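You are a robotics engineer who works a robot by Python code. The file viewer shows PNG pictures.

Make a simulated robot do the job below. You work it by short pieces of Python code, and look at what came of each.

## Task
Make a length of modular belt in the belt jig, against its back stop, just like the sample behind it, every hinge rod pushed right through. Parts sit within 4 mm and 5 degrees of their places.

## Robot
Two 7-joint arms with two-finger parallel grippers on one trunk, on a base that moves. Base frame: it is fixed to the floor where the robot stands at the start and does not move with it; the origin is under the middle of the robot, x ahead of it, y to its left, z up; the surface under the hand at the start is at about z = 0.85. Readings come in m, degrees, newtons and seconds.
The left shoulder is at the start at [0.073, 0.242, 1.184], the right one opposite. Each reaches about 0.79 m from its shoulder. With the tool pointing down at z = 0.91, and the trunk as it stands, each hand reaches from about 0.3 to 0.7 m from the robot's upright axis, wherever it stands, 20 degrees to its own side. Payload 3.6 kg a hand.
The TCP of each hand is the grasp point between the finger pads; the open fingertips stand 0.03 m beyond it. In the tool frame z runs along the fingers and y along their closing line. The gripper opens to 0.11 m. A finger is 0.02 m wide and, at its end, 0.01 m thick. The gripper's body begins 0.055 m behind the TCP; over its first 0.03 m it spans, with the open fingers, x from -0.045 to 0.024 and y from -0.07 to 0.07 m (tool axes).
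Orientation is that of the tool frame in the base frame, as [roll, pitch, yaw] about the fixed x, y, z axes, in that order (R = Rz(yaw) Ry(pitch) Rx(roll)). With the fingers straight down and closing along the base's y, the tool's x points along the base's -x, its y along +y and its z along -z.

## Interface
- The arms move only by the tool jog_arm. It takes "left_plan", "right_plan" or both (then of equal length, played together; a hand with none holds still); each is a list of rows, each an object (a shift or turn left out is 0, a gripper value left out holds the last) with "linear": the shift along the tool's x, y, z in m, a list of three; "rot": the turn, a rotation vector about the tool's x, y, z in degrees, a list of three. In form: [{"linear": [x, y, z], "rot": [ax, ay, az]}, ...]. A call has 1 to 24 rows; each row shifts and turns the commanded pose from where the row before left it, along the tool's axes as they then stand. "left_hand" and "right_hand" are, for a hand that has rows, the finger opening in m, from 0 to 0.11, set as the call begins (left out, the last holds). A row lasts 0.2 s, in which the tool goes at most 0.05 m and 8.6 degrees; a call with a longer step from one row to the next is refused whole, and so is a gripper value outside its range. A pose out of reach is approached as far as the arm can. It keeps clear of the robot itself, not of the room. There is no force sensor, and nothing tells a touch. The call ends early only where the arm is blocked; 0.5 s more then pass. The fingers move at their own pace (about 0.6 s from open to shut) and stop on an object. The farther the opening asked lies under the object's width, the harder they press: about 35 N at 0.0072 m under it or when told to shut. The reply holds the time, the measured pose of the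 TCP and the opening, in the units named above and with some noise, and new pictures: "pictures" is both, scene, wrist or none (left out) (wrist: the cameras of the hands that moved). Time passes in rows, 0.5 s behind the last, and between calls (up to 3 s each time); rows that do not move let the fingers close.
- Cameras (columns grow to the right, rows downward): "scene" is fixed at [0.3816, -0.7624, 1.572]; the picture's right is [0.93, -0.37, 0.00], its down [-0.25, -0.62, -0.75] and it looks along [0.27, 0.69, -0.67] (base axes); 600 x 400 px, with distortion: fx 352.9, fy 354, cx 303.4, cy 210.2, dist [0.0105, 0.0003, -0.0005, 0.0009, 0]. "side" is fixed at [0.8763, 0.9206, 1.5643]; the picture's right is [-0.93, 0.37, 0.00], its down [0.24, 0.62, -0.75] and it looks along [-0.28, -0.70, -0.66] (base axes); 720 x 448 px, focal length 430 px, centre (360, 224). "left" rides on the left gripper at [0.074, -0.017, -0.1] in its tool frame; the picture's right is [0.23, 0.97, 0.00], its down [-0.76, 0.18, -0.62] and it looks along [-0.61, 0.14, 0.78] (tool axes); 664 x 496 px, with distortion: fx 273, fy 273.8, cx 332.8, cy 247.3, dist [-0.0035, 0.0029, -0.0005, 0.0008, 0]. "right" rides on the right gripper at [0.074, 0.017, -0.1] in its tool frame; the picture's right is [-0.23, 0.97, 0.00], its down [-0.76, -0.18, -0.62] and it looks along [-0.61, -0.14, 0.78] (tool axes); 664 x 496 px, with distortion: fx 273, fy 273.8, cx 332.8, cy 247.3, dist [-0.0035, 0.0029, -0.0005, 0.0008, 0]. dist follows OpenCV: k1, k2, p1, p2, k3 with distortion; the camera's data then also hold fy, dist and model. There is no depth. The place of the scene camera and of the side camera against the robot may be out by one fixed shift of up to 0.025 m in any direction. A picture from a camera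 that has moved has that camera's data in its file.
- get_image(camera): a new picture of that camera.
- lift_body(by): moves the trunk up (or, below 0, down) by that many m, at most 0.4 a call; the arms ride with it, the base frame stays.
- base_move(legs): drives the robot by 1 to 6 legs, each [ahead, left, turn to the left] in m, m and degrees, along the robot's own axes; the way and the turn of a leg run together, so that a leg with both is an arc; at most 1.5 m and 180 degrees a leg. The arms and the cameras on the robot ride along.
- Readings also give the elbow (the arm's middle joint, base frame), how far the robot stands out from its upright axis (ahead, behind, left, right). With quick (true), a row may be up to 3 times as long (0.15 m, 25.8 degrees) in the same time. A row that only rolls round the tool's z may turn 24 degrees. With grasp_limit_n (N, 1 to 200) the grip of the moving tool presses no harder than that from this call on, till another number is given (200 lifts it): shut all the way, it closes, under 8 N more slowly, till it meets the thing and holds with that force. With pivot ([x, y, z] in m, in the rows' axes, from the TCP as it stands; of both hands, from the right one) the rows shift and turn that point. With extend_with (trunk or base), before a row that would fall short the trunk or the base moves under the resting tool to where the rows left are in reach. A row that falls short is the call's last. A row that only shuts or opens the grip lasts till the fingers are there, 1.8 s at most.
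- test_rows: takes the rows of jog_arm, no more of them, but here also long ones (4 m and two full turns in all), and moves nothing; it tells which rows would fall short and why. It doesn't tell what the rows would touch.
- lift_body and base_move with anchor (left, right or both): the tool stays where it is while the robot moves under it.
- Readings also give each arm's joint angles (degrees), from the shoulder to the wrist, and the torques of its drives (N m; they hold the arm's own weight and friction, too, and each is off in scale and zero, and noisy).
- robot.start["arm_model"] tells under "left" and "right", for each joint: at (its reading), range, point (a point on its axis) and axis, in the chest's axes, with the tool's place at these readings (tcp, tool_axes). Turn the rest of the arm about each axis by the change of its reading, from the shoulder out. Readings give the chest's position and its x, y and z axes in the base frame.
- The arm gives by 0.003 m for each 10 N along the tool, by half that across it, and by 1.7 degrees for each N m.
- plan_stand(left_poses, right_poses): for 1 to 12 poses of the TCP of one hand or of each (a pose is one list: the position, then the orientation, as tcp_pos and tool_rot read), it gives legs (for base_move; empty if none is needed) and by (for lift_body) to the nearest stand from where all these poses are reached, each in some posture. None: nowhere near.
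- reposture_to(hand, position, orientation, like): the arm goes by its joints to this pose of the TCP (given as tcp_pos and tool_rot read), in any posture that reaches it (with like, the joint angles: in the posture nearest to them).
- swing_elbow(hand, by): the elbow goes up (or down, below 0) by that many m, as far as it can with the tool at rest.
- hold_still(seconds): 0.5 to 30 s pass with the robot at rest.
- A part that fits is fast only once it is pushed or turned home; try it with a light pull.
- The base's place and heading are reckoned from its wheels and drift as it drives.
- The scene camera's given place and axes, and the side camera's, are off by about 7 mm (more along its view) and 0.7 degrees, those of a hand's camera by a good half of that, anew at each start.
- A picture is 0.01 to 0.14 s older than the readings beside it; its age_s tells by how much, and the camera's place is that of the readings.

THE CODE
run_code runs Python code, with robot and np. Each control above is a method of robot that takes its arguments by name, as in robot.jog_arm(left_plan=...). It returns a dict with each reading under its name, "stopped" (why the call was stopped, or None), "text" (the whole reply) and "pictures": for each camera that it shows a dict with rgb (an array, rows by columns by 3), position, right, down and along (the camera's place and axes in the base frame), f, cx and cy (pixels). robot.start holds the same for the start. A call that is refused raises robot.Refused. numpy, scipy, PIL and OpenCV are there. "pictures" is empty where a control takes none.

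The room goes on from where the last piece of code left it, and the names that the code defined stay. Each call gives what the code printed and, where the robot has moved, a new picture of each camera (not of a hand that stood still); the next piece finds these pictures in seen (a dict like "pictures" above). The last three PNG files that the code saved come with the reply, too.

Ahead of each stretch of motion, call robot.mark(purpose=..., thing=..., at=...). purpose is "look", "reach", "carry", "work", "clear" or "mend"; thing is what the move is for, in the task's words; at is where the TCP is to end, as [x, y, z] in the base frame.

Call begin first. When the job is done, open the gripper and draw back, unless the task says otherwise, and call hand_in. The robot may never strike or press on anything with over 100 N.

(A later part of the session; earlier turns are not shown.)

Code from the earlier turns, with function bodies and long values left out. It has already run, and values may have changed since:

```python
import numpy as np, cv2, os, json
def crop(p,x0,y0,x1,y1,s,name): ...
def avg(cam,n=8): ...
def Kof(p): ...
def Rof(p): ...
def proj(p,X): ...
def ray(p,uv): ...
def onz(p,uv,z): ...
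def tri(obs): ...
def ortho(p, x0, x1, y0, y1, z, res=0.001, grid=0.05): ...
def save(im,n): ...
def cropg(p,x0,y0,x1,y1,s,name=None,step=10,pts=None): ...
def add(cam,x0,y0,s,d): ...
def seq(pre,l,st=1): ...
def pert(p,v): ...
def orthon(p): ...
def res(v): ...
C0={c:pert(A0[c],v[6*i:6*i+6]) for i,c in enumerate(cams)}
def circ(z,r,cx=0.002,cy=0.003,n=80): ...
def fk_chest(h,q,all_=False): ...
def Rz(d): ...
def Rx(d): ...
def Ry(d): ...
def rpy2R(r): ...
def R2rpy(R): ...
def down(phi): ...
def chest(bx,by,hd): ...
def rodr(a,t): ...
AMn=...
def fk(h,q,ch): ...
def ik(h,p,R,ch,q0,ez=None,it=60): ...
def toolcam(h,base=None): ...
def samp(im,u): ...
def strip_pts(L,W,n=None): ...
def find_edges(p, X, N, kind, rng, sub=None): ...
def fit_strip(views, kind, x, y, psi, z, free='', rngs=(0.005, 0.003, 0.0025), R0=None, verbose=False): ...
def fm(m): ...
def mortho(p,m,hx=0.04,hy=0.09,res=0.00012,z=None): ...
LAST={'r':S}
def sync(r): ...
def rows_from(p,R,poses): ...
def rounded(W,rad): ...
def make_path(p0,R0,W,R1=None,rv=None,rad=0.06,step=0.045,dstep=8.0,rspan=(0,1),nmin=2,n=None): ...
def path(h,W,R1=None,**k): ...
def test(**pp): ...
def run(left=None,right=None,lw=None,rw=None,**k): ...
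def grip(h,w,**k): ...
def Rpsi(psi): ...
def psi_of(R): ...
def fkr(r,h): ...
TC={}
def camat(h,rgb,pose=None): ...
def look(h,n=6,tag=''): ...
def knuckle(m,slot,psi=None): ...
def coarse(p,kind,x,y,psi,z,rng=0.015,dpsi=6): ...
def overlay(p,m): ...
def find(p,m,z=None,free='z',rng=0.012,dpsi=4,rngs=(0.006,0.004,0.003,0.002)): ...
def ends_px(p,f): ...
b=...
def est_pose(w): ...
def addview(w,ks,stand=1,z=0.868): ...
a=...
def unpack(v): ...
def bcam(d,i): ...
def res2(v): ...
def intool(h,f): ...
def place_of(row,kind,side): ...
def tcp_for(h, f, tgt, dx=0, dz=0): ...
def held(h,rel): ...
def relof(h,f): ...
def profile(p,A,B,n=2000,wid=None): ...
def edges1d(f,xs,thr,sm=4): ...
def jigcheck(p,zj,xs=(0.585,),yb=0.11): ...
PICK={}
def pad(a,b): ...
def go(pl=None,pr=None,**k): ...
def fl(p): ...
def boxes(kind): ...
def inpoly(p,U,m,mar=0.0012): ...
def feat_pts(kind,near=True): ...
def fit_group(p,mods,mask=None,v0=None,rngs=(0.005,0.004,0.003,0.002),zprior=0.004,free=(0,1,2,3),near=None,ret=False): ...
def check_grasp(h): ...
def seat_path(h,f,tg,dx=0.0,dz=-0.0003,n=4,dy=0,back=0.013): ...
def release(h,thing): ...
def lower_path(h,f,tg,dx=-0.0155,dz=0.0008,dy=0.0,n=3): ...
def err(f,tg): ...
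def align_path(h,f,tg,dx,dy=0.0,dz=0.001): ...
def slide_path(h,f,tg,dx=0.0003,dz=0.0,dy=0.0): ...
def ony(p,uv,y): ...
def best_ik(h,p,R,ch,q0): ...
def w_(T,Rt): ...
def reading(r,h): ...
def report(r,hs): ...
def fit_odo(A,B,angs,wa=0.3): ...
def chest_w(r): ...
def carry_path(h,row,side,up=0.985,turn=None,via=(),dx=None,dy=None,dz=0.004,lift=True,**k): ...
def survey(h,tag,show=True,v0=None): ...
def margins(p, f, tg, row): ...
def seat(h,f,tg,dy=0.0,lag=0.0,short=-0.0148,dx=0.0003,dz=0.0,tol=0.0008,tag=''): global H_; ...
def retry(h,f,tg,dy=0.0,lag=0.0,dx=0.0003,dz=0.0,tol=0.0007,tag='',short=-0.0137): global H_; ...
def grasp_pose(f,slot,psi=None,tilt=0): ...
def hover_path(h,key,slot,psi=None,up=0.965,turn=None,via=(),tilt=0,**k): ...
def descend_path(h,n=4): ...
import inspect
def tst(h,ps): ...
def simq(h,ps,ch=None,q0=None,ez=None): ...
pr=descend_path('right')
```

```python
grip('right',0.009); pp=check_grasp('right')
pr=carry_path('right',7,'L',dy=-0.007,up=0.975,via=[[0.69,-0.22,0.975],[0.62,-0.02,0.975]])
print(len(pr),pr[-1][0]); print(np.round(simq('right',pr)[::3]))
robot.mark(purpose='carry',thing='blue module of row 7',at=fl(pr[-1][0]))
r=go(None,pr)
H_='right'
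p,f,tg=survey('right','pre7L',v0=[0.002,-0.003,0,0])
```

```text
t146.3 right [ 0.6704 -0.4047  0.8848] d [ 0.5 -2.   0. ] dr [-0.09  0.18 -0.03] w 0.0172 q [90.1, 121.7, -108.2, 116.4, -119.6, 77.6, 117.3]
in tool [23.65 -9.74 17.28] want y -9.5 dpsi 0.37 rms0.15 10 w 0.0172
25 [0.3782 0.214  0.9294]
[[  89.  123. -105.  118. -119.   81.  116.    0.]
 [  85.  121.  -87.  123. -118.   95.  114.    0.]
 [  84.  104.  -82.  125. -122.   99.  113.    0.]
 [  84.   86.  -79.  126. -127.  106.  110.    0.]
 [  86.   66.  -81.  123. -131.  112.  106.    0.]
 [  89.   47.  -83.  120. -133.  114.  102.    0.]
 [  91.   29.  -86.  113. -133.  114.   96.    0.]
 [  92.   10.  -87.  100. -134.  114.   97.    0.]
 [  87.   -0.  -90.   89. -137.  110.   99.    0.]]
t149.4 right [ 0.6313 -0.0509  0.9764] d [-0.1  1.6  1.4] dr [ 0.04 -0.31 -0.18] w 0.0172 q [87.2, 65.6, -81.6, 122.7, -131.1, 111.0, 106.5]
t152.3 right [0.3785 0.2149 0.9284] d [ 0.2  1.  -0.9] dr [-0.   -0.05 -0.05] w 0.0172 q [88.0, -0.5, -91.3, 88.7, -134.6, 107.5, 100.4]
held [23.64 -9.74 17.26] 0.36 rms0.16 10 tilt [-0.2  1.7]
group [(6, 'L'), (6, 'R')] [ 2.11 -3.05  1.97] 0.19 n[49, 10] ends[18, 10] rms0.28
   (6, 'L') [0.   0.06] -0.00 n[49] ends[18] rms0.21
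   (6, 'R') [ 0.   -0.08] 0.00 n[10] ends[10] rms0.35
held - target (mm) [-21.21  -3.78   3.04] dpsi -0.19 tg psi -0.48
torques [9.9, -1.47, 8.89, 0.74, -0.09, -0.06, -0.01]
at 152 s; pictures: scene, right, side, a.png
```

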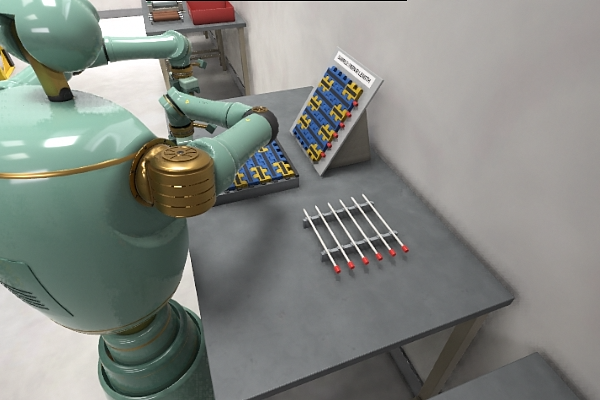

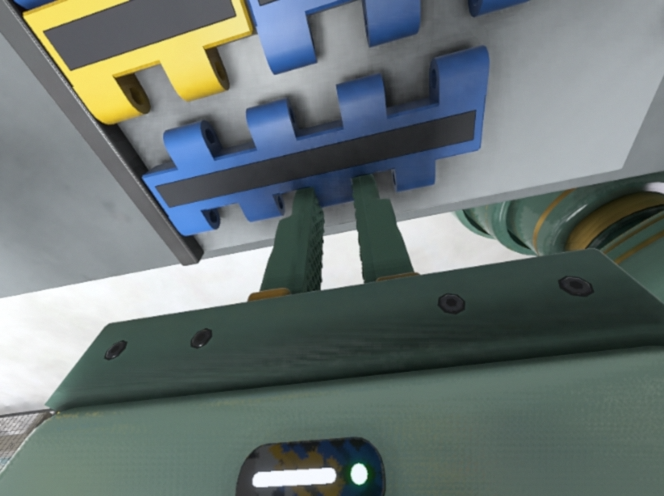

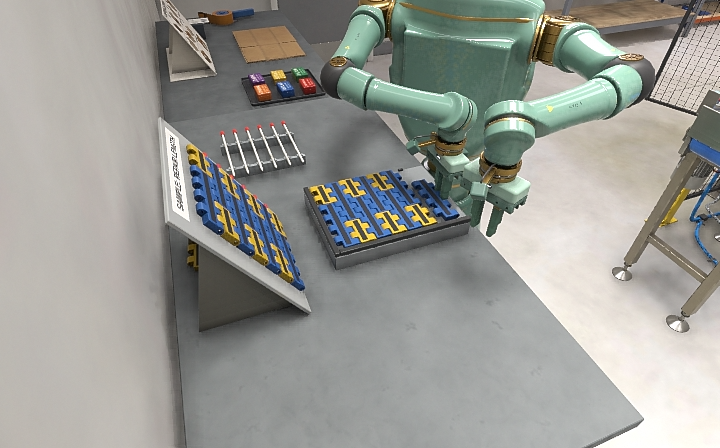

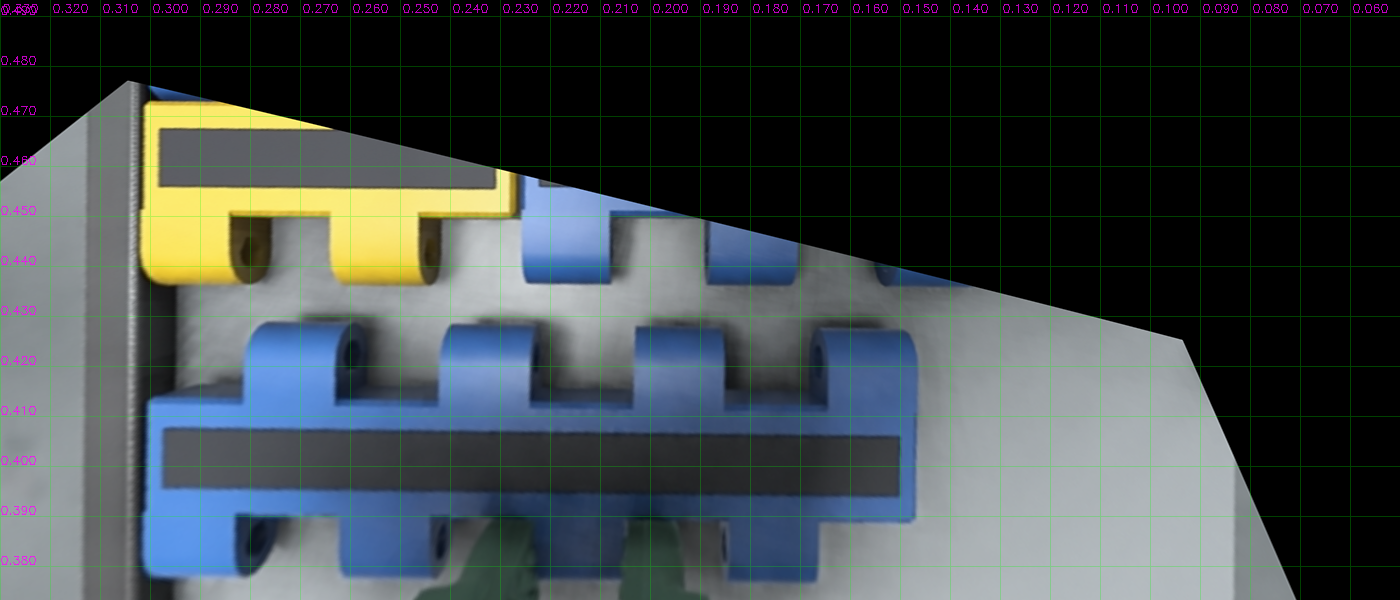

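```python
r=run(right=align_path('right',f,tg,-0.0155,dy=0.0003,dz=0.0008))
p,f,tg=survey('right','low7L',v0=[0.002,-0.003,0.001,0]); margins(p,f,tg,7)
```

```text
t153.1 right [0.3834 0.2187 0.9271] d [-0.6  0.8 -0. ] dr [-0.06 -0.03 -0.33] w 0.0172 q [88.0, -0.5, -91.4, 87.3, -134.4, 107.1, 99.3]
held [23.64 -9.74 17.26] 0.36 rms0.16 10 tilt [-0.3  1.7]
group [(6, 'L'), (6, 'R')] [ 2.58 -2.37  1.69] 0.67 n[58, 19] ends[21, 14] rms0.49
   (6, 'L') [-0.03  0.03] -0.17 n[58] ends[21] rms0.19
   (6, 'R') [ 0.   -0.12] 0.00 n[19] ends[14] rms0.78
held - target (mm) [-16.29   0.02   1.08] dpsi -0.32 tg psi -0.17
torques [10.4, -1.81, 8.96, 0.82, 0.09, -0.07, -0.09]
play left/right [(np.float64(1.5), np.float64(1.0)), (np.float64(1.5), np.float64(2.0)), (np.float64(1.2), np.float64(0.8)), (np.float64(1.7), None)] widths [np.float64(17.8), np.float64(17.7), np.float64(17.0), np.float64(17.7)]
at 153 s; pictures: scene, right, side, a.png
```

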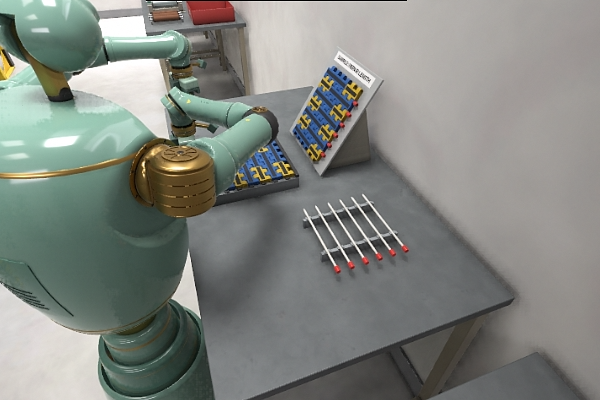

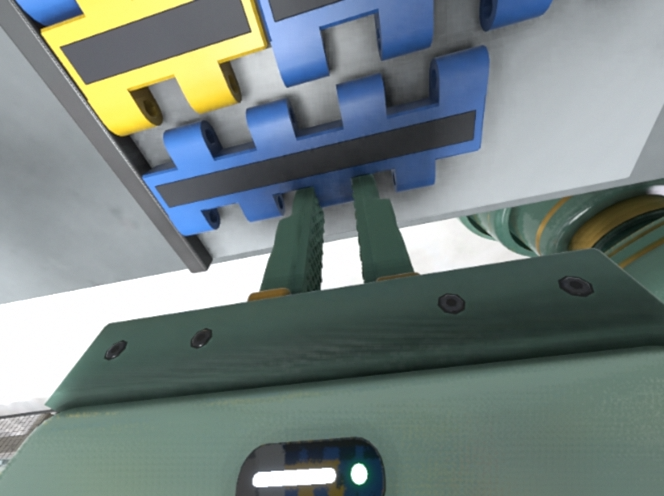

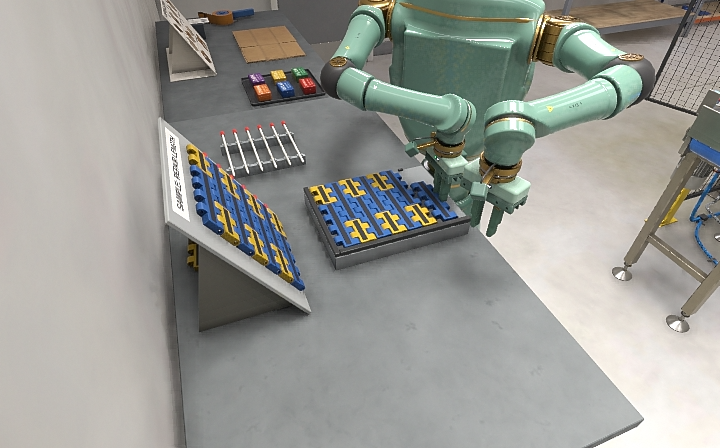

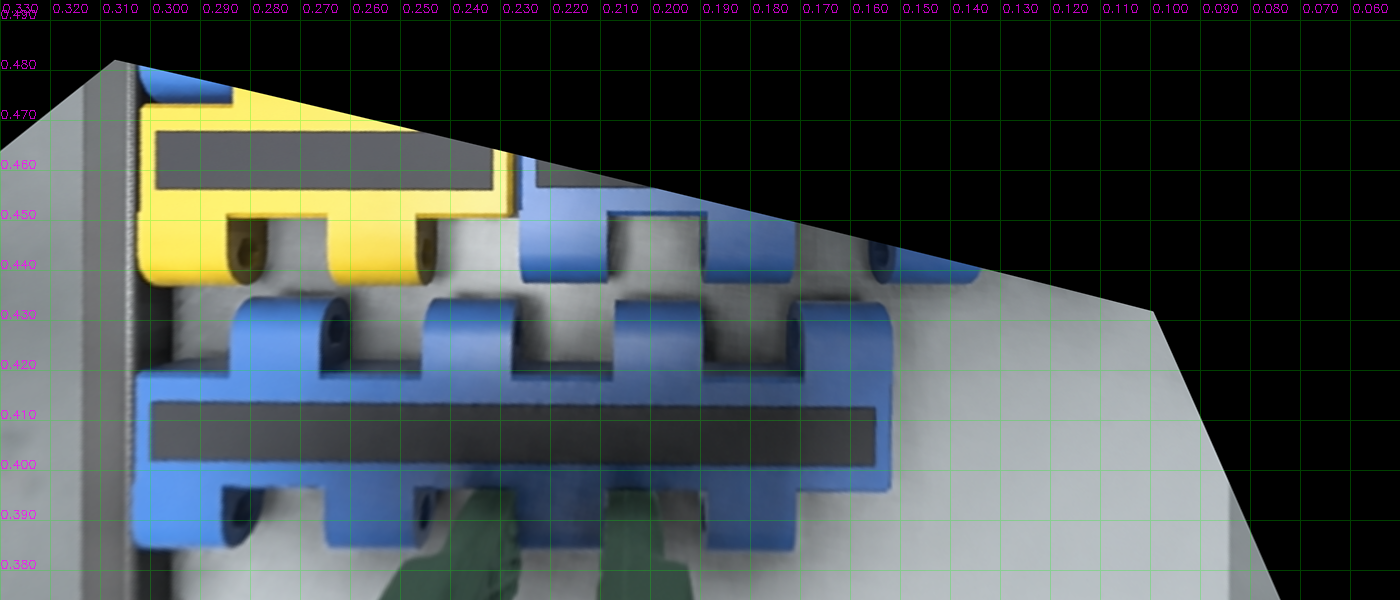

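```python
r=run(right=slide_path('right',f,tg,dx=0.0008,dy=0.0001,dz=0.0))
p,f,tg=survey('right','in7L',v0=[0.0025,-0.0025,0.001,0])
```

```text
t154.1 right [0.3999 0.2196 0.9258] d [-1.3  1.8 -0.3] dr [-0.06  0.08 -0.19] w 0.0172 q [88.3, 1.3, -91.4, 86.6, -133.6, 106.5, 96.7]
held [23.64 -9.74 17.27] 0.36 rms0.15 10 tilt [-0.2  1.8]
group [(6, 'L'), (6, 'R')] [ 2.97 -3.5   0.58] 0.51 n[57, 58] ends[13, 17] rms0.43
   (6, 'L') [-0.03  0.06] -0.08 n[57] ends[13] rms0.14
   (6, 'R') [-0.12 -0.15] -0.32 n[58] ends[17] rms0.30
held - target (mm) [0.51 1.12 1.11] dpsi 0.18 tg psi -0.35
torques [10.82, -1.88, 8.69, 0.62, 0.03, -0.04, -0.04]
at 154 s; pictures: scene, right, side, a.png
```

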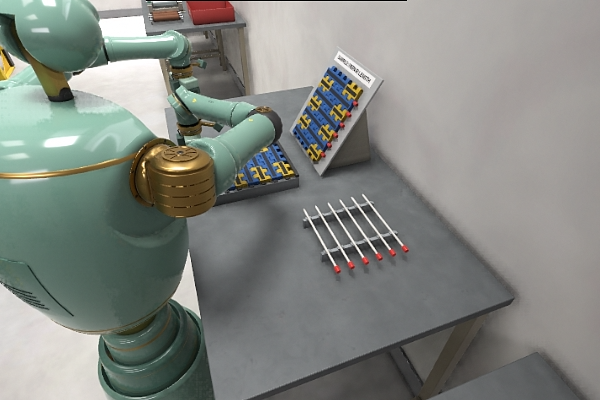

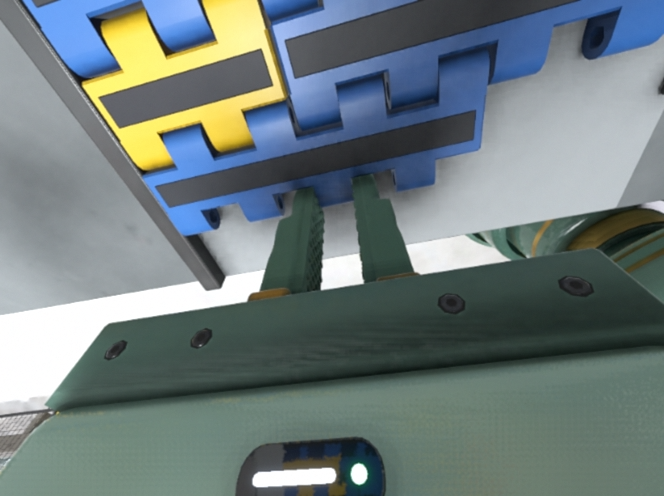

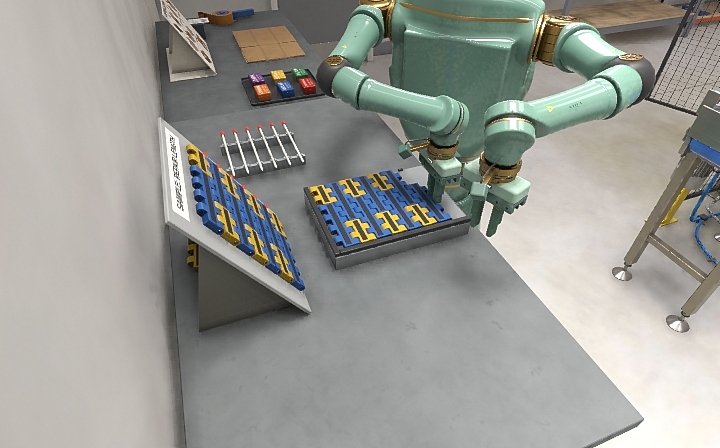

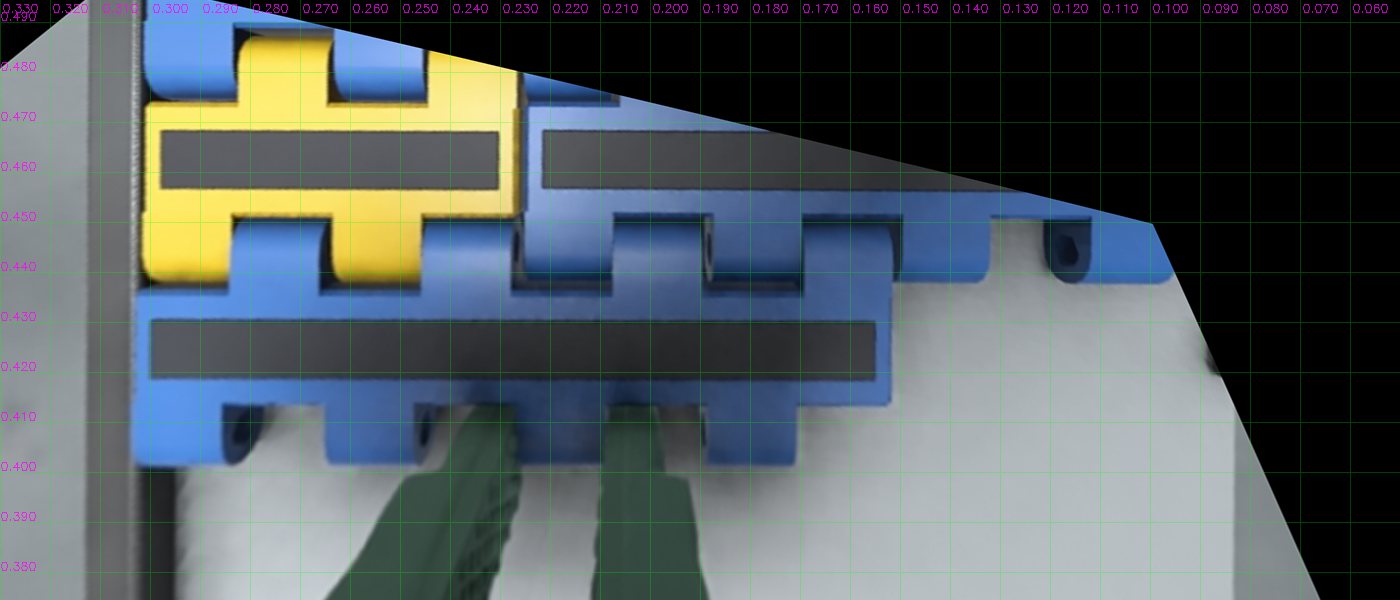

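```python
p,f,tg=release('right','blue module of row 7')
sc=look('scene',12); sd=look('side',12)
cropg(sc,280,30,440,200,6,'a.png')
cropg(sd,140,100,330,350,5,'b.png')
cropg(sc,290,180,430,290,9,'c.png')
```

```text
t154.7 right [0.3994 0.2193 0.9256] d [-1.7  1.5 -0.5] dr [-0.06  0.03 -0.19] w 0.027 q [88.3, 1.3, -91.4, 86.7, -133.6, 106.5, 96.8]
held [ 23.63 -10.1   18.1 ] 0.35 rms0.14 10 tilt [-0.1  1.5]
group [(6, 'L'), (6, 'R')] [ 3.14 -3.11  1.08] 0.53 n[57, 58] ends[13, 17] rms0.44
   (6, 'L') [-0.03  0.05] -0.07 n[57] ends[13] rms0.14
   (6, 'R') [-0.12 -0.16] -0.32 n[58] ends[17] rms0.33
held - target (mm) [ 0.32  1.11 -0.22] dpsi 0.14 tg psi -0.33
torques [10.19, -1.56, 8.56, 0.62, 0.05, -0.03, -0.05]
at 155 s; pictures: scene, right, side, a.png, b.png, c.png
```

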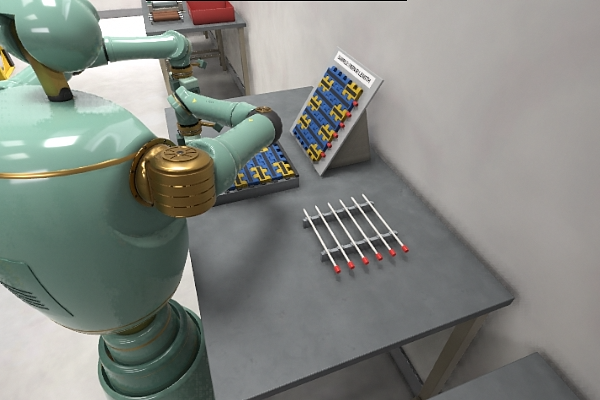

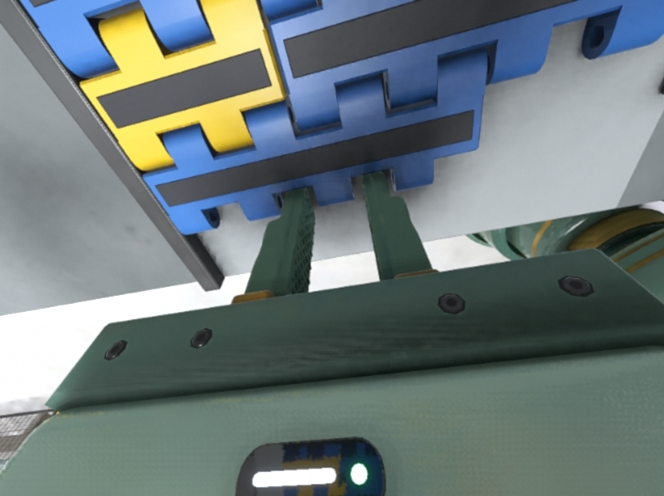

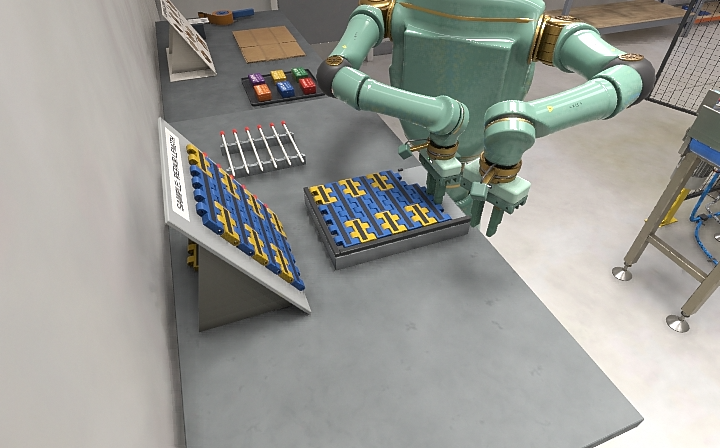

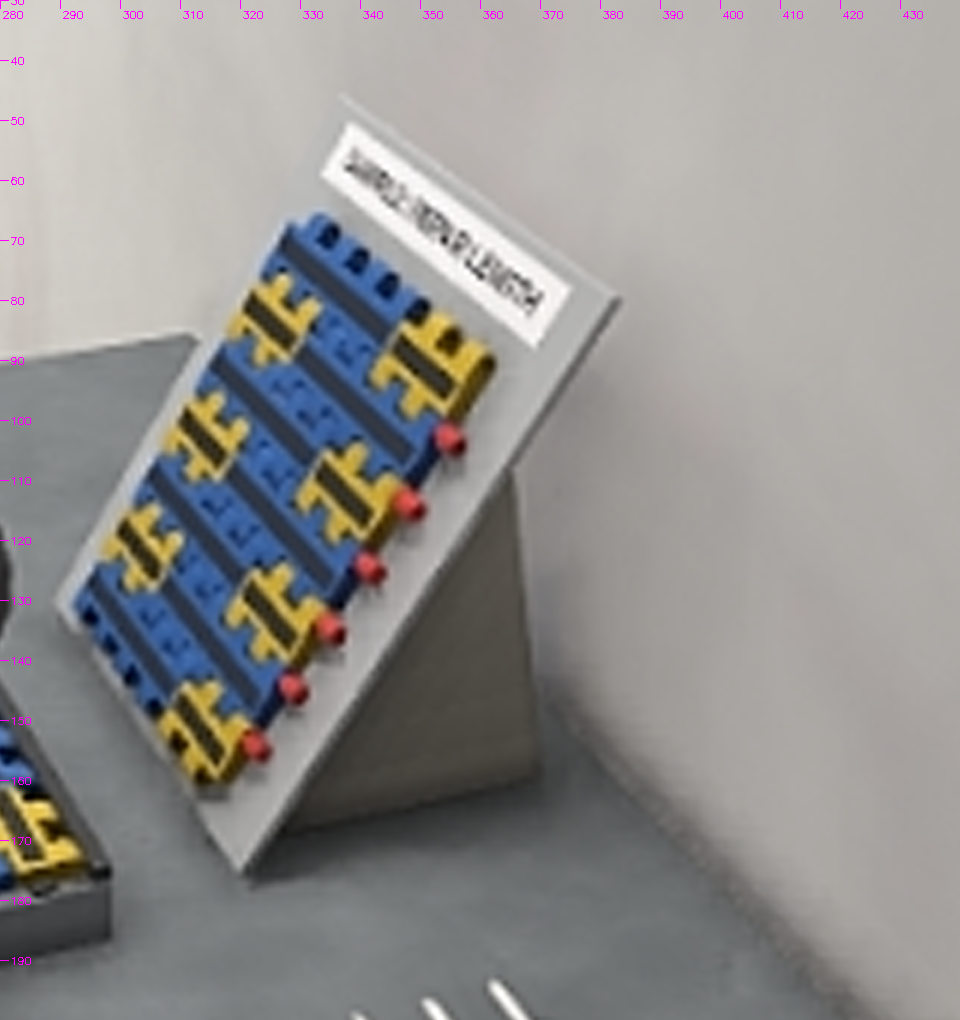

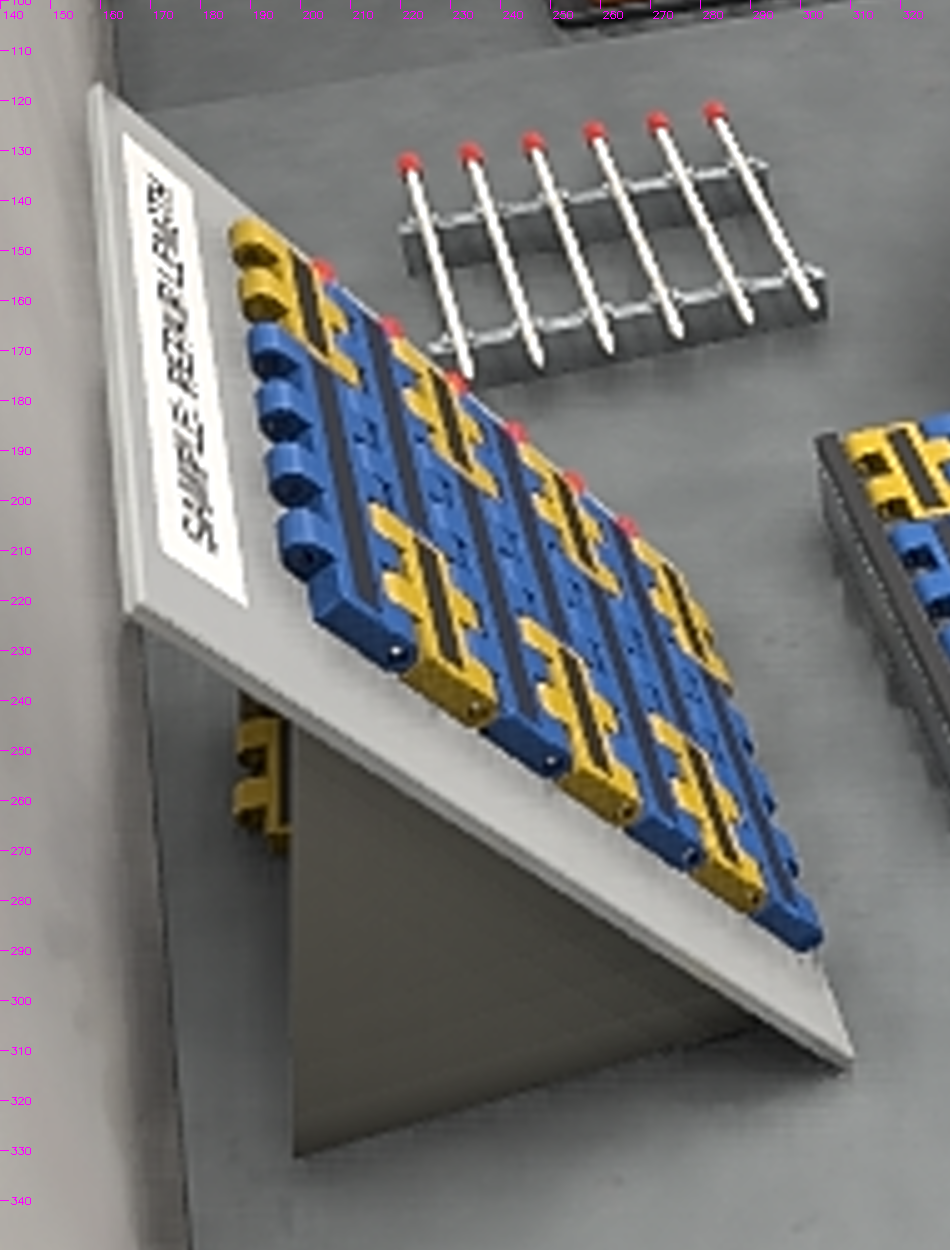

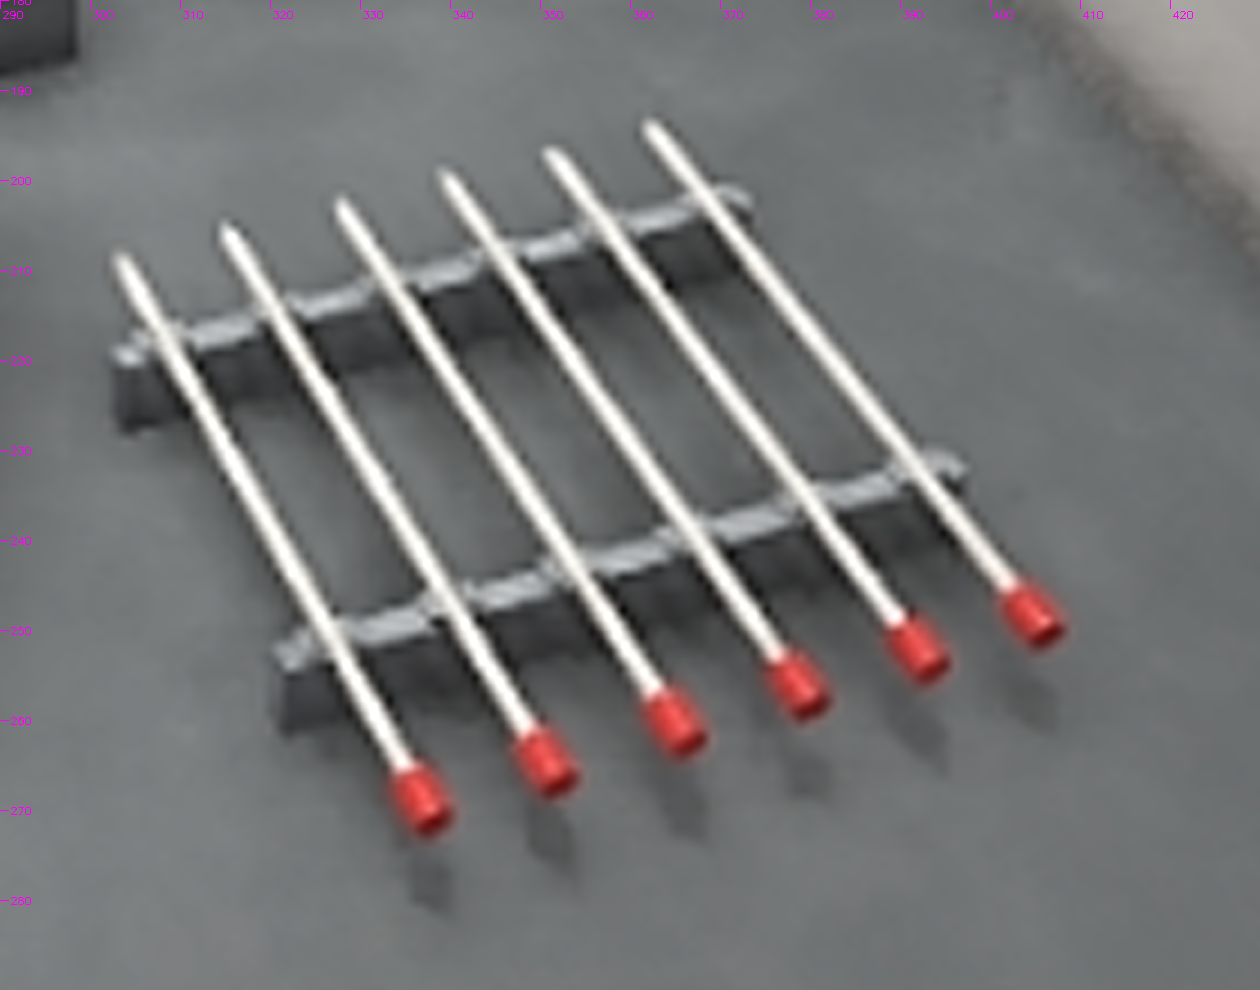

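```python
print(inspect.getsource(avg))
scf=avg('scene',24); sdf=avg('side',24)
sc=dict(C0['scene']); sc['rgb']=scf['rgb']; sd=dict(C0['side']); sd['rgb']=sdf['rgb']
g1=scf['f32'].mean(2).astype(np.float32); g2=sdf['f32'].mean(2).astype(np.float32)
def onx(p,g,x,y0,y1,z0,z1,res):
    ys=np.arange(y1,y0,-res); zs=np.arange(z1,z0,-res); Z,Y=np.meshgrid(zs,ys,indexing='ij')
    u=proj(p,np.stack([np.full_like(Y,x),Y,Z],-1)).astype(np.float32)
    return cv2.remap(g,u[...,0],u[...,1],cv2.INTER_CUBIC,borderValue=float('nan'))
def hp(a,s=12):
    m=np.isfinite(a).astype(np.float32); b=np.nan_to_num(a)
    return (cv2.GaussianBlur(b,(0,0),1.5)/np.maximum(cv2.GaussianBlur(m,(0,0),1.5),1e-3)-cv2.GaussianBlur(b,(0,0),s)/np.maximum(cv2.GaussianBlur(m,(0,0),s),1e-3))*m
a=hp(onx(sc,g1,1.04,-0.6,0.7,0.86,1.45,0.002)); b=hp(onx(sd,g2,1.04,-0.6,0.7,0.86,1.45,0.002))
save(cv2.resize(np.clip(np.vstack([a,b])*40+128,0,255).astype(np.uint8),None,fx=2,fy=2),'a.png')
cropg(sc,230,0,330,100,9,'b.png'); cropg(sc,400,270,600,400,6,'c.png')
```

```text
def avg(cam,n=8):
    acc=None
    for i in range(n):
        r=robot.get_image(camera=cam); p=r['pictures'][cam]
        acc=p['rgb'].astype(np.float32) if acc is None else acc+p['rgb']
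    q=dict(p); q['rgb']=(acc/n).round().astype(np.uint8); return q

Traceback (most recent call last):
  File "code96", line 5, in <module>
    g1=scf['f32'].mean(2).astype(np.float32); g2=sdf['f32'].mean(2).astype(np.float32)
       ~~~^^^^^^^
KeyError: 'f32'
at 155 s; pictures: none, as the robot has not moved
```

```python
def avgf(cam,n):
    return np.mean([robot.get_image(camera=cam)['pictures'][cam]['rgb'].astype(np.float32) for i in range(n)],0)
F1=avgf('scene',30); F2=avgf('side',30)
sc=dict(C0['scene']); sc['rgb']=F1.round().astype(np.uint8); sd=dict(C0['side']); sd['rgb']=F2.round().astype(np.uint8)
g1=F1.mean(2).astype(np.float32); g2=F2.mean(2).astype(np.float32)
def onx(p,g,x,y0,y1,z0,z1,res):
    ys=np.arange(y1,y0,-res); zs=np.arange(z1,z0,-res); Z,Y=np.meshgrid(zs,ys,indexing='ij')
    u=proj(p,np.stack([np.full_like(Y,x),Y,Z],-1)).astype(np.float32)
    return cv2.remap(g,u[...,0],u[...,1],cv2.INTER_CUBIC,borderValue=float('nan'))
def hp(a,s=12):
    m=np.isfinite(a).astype(np.float32); b=np.nan_to_num(a)
    return (cv2.GaussianBlur(b,(0,0),1.5)/np.maximum(cv2.GaussianBlur(m,(0,0),1.5),1e-3)-cv2.GaussianBlur(b,(0,0),s)/np.maximum(cv2.GaussianBlur(m,(0,0),s),1e-3))*m
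a=hp(onx(sc,g1,1.04,-0.6,0.7,0.86,1.45,0.002)); b=hp(onx(sd,g2,1.04,-0.6,0.7,0.86,1.45,0.002))
save(cv2.resize(np.clip(np.vstack([a,b])*40+128,0,255).astype(np.uint8),None,fx=2,fy=2),'a.png')
cropg(sc,230,0,330,100,9,'b.png'); cropg(sc,400,270,600,400,6,'c.png')
```

```text
at 155 s; pictures: a.png, b.png, c.png
```

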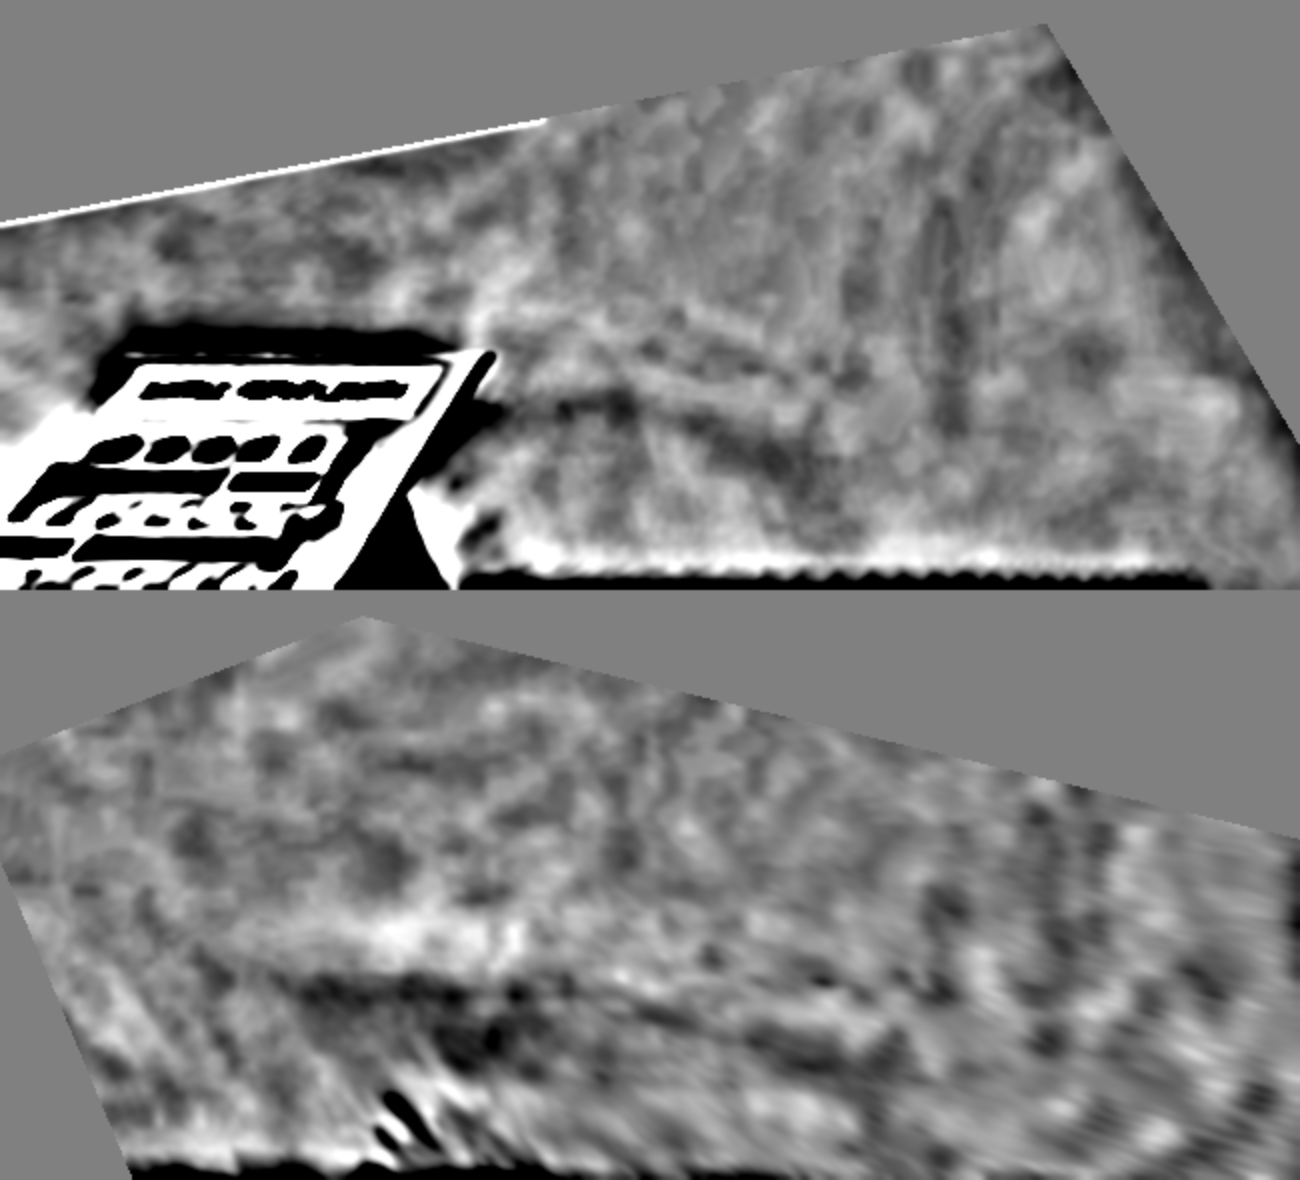

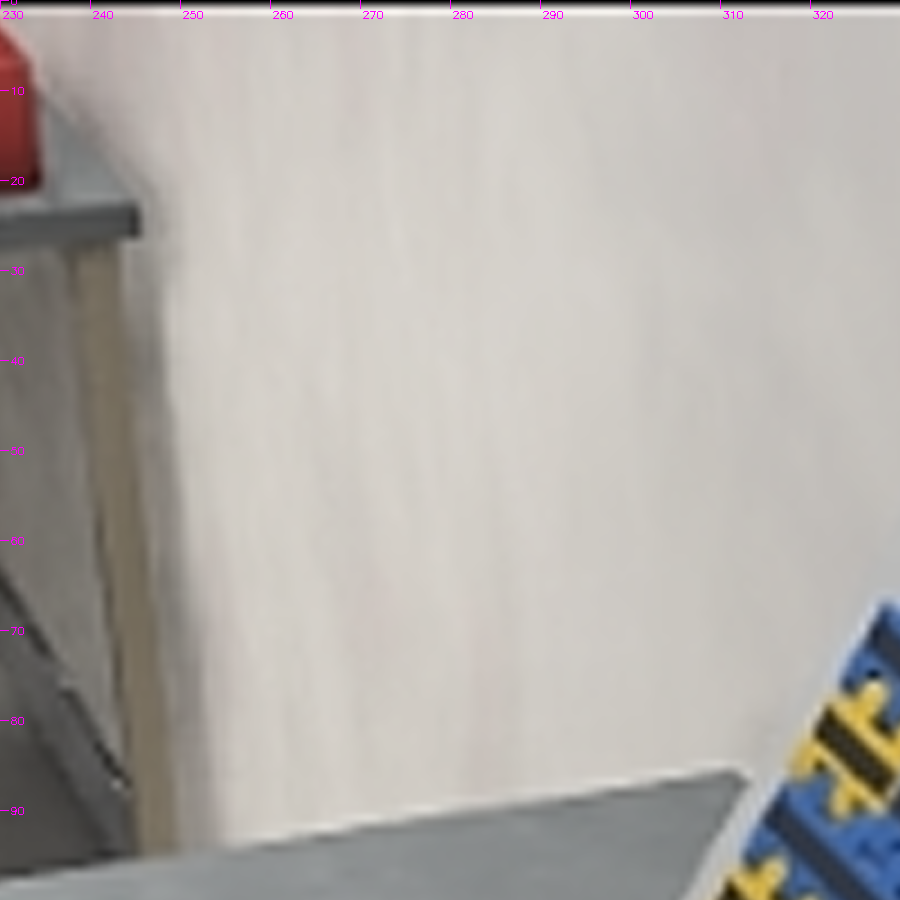

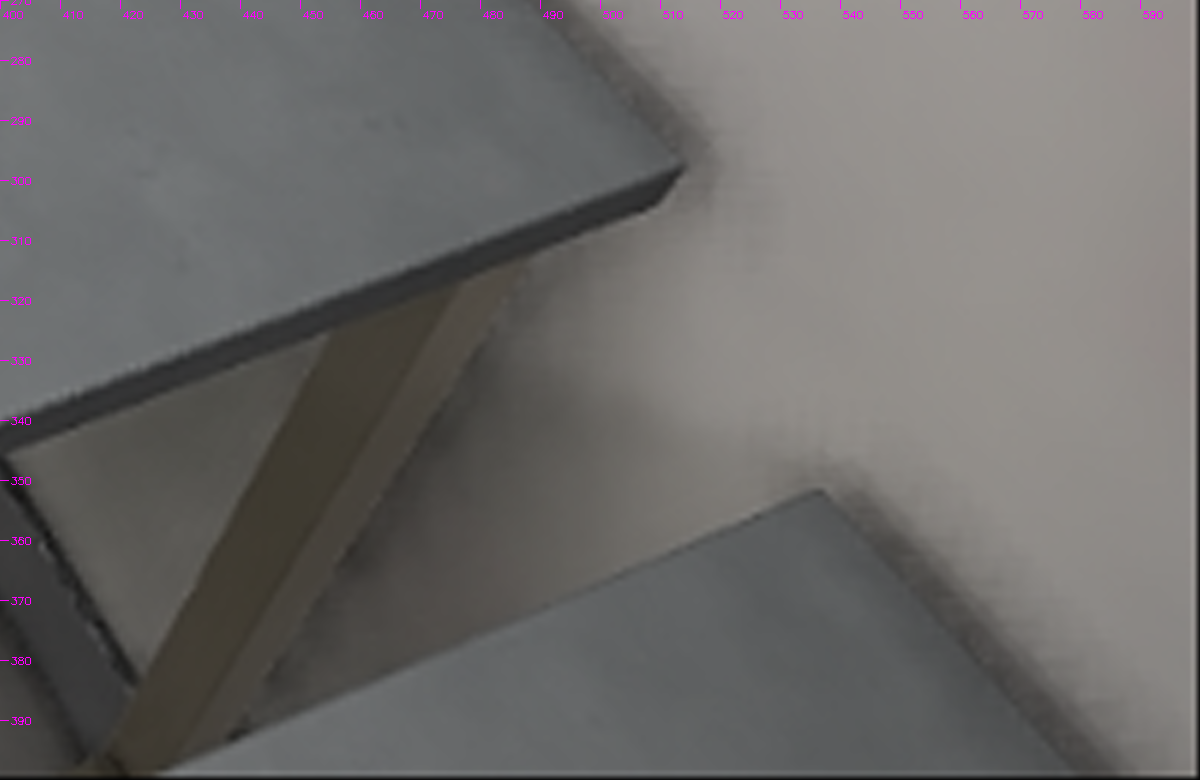

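```python
for (y0,y1) in ((-0.45,-0.2),(-0.2,0.1),(0.1,0.45)):
    out=[]
    for x in np.arange(1.012,1.05,0.002):
        z0,z1=(0.95,1.22) if y1<0.2 else (1.16,1.27)
        a=hp(onx(sc,g1,x,y0,y1,z0,z1,0.002)); b=hp(onx(sd,g2,x,y0,y1,z0,z1,0.002)); a=np.clip(a,-3,3); b=np.clip(b,-3,3)
        out.append((round(x,3),round(float((a*b).sum()/np.sqrt((a*a).sum()*(b*b).sum())),2)))
    print(y0,y1,[(float(a),b) for a,b in out])
# table back edge
print('scene corner',onz(sc,[[514,297.5]],0.8555), 'far',onz(sc,[[311.5,85.6]],0.8555))
print('side edge',onz(sd,[[170.5,240],[177.7,340],[187,440]],0.8555))
# floor/wall skirting
cropg(sd,150,215,215,345,10,'a.png')
cropg(sc,345,95,385,175,14,'b.png')
```

```text
-0.45 -0.2 [(1.012, -0.05), (1.014, -0.02), (1.016, 0.06), (1.018, 0.11), (1.02, 0.04), (1.022, 0.01), (1.024, 0.19), (1.026, 0.53), (1.028, 0.74), (1.03, 0.48), (1.032, 0.07), (1.034, -0.13), (1.036, -0.14), (1.038, 0.02), (1.04, 0.13), (1.042, 0.11), (1.044, 0.04), (1.046, -0.0), (1.048, -0.02), (1.05, 0.06)]
-0.2 0.1 [(1.012, -0.08), (1.014, -0.03), (1.016, 0.05), (1.018, 0.15), (1.02, 0.22), (1.022, 0.24), (1.024, 0.3), (1.026, 0.41), (1.028, 0.61), (1.03, 0.77), (1.032, 0.7), (1.034, 0.55), (1.036, 0.5), (1.038, 0.45), (1.04, 0.41), (1.042, 0.4), (1.044, 0.4), (1.046, 0.34), (1.048, 0.26), (1.05, 0.22)]
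0.1 0.45 [(1.012, -0.11), (1.014, -0.08), (1.016, -0.0), (1.018, 0.11), (1.02, 0.13), (1.022, 0.05), (1.024, -0.06), (1.026, -0.12), (1.028, -0.06), (1.03, 0.25), (1.032, 0.67), (1.034, 0.84), (1.036, 0.64), (1.038, 0.37), (1.04, 0.19), (1.042, 0.09), (1.044, 0.08), (1.046, 0.1), (1.048, 0.12), (1.05, 0.1)]
scene corner [[ 1.0085 -0.5045  0.8555]] far [[1.0183 0.7828 0.8555]]
side edge [[1.0133 0.0872 0.8555]
 [1.0182 0.3729 0.8555]
 [1.0184 0.5646 0.8555]]
at 155 s; pictures: a.png, b.png
```

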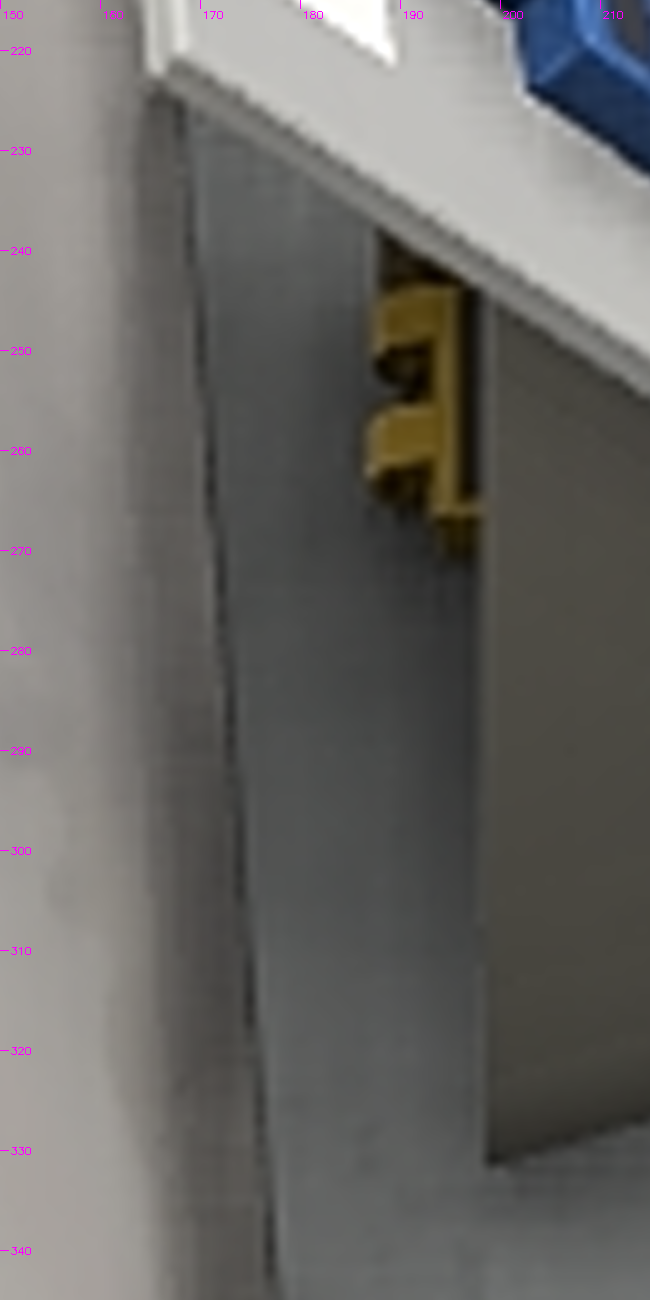

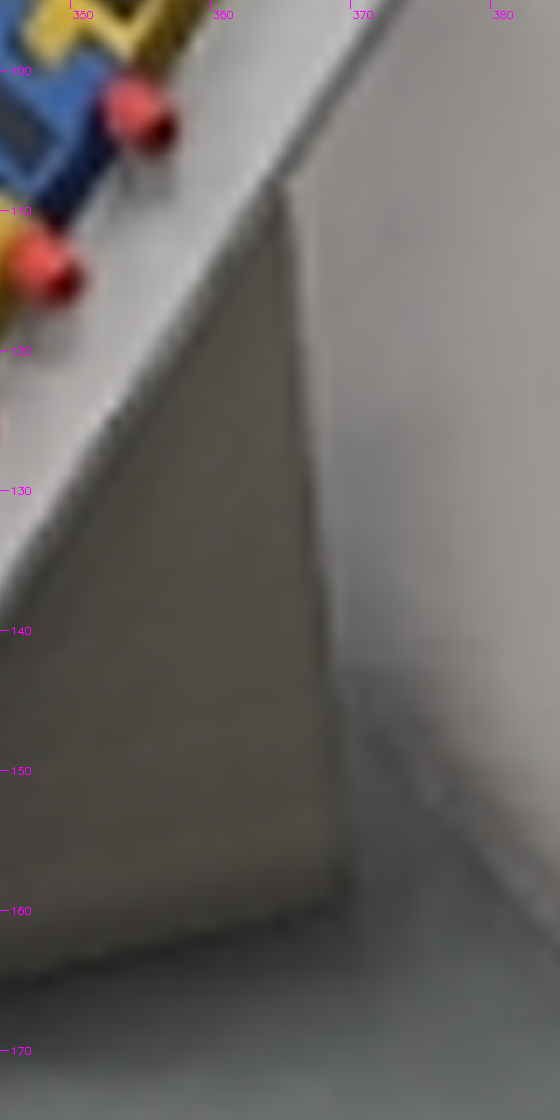

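```python
r=LAST['r']; ch=chest_w(r); q=np.array(r['right_joint angles'])
T,Rt,pts,axs=fk('right',q,ch)
print('T',T); print('pts world',np.round(pts,3)); print('pts tool',np.round((pts-T)@Rt,3)); print('axs tool',np.round(axs@Rt,2))
print(r['trunk travel left (down, up)'],r['stands out'],r['chest position'],r['robot x, y, heading'],r['right_elbow'])
print('right plate corner',onz(sc,[[370.3,159.5],[345,164.8],[327.5,168.3]],0.8555))
print('left plate corner',onz(sd,[[198.7,331.3],[215,326.8],[291,305]],0.8555))
print('left plate edge',ony(sd,[[198.9,246],[198.8,290]],0.372)); print('right plate edge',ony(sc,[[365.3,107.5],[368.6,140],[369.3,150]],0.121))
print('right plate edge in side',ony(sd,[[187.7,238.5],[187.7,243]],0.124))
print('board corners',tri([(sc,[383.8,79.6]),(sd,[157.8,117.6])]),tri([(sc,[336.5,46]),(sd,[164.7,222.7])]),tri([(sc,[381.8,78.4]),(sd,[159.7,116.6])]))
print('board bottom',onz(sc,[[321.5,177.3]],0.8555),onz(sd,[[309.5,313.5]],0.8555))
print(TC['right'])
cropg(sd,380,60,560,260,6,'a.png')
```

```text
T [0.3999 0.2187 0.9266]
pts world [[ 0.31  -0.201  1.188]
 [ 0.357 -0.25   1.188]
 [ 0.425 -0.187  1.171]
 [ 0.563 -0.02   1.133]
 [ 0.526  0.069  1.124]
 [ 0.4    0.219  1.117]
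 [ 0.4    0.219  1.062]]
pts tool [[-0.085  0.422 -0.26 ]
 [-0.037  0.47  -0.26 ]
 [ 0.03   0.406 -0.244]
 [ 0.166  0.237 -0.206]
 [ 0.127  0.148 -0.197]
 [ 0.    -0.    -0.19 ]
 [ 0.    -0.    -0.135]]
axs tool [[ 0.71  0.71  0.  ]
 [-0.12  0.12  0.99]
 [ 0.71 -0.68  0.17]
 [ 0.11 -0.14 -0.98]
 [-0.65 -0.76  0.04]
 [-0.86  0.1   0.5 ]
 [-0.    0.    1.  ]]
[-0.304, 0.459] [0.69, 0.32, 0.442, 0.298] [0.1756, -0.0905, 1.1902] [0.1379, -0.1262, 43.3] [0.5653, -0.0249, 1.1332]
right plate corner [[0.9751 0.1188 0.8555]
 [0.8773 0.1218 0.8555]
 [0.8122 0.1246 0.8555]]
left plate corner [[0.98   0.3675 0.8555]
 [0.95   0.3683 0.8555]
 [0.8019 0.3705 0.8555]]
left plate edge [[0.9312 0.372  1.0678]
 [0.9539 0.372  0.9698]]
right plate edge [[0.9293 0.121  1.0583]
 [0.9581 0.121  0.9366]
 [0.9666 0.121  0.8953]]
right plate edge in side [[0.9726 0.124  0.8789]
 [0.9757 0.124  0.866 ]]
board corners (array([0.9563, 0.0848, 1.1551]), [array([-0.2,  0.1]), array([-0.3, -0.2])]) (array([0.9587, 0.4074, 1.1541]), [array([ 0.5, -0.3]), array([1.4, 0.4])]) (array([0.9519, 0.0887, 1.158 ]), [array([-0.1,  0. ]), array([-0.1, -0.1])])
board bottom [[0.7729 0.0849 0.8555]] [[0.7735 0.4039 0.8555]]
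{'f': 273.0, 'fy': 273.8, 'cx': 332.8, 'cy': 247.3, 'dist': array([-0.0035,  0.0029, -0.0005,  0.0008,  0.    ]), 'right': array([-0.2202,  0.9755,  0.001 ]), 'down': array([-0.7629, -0.1716, -0.6233]), 'along': array([-0.6078, -0.138 ,  0.782 ]), 'position': array([ 0.0663,  0.0129, -0.1004])}
at 155 s; pictures: a.png
```

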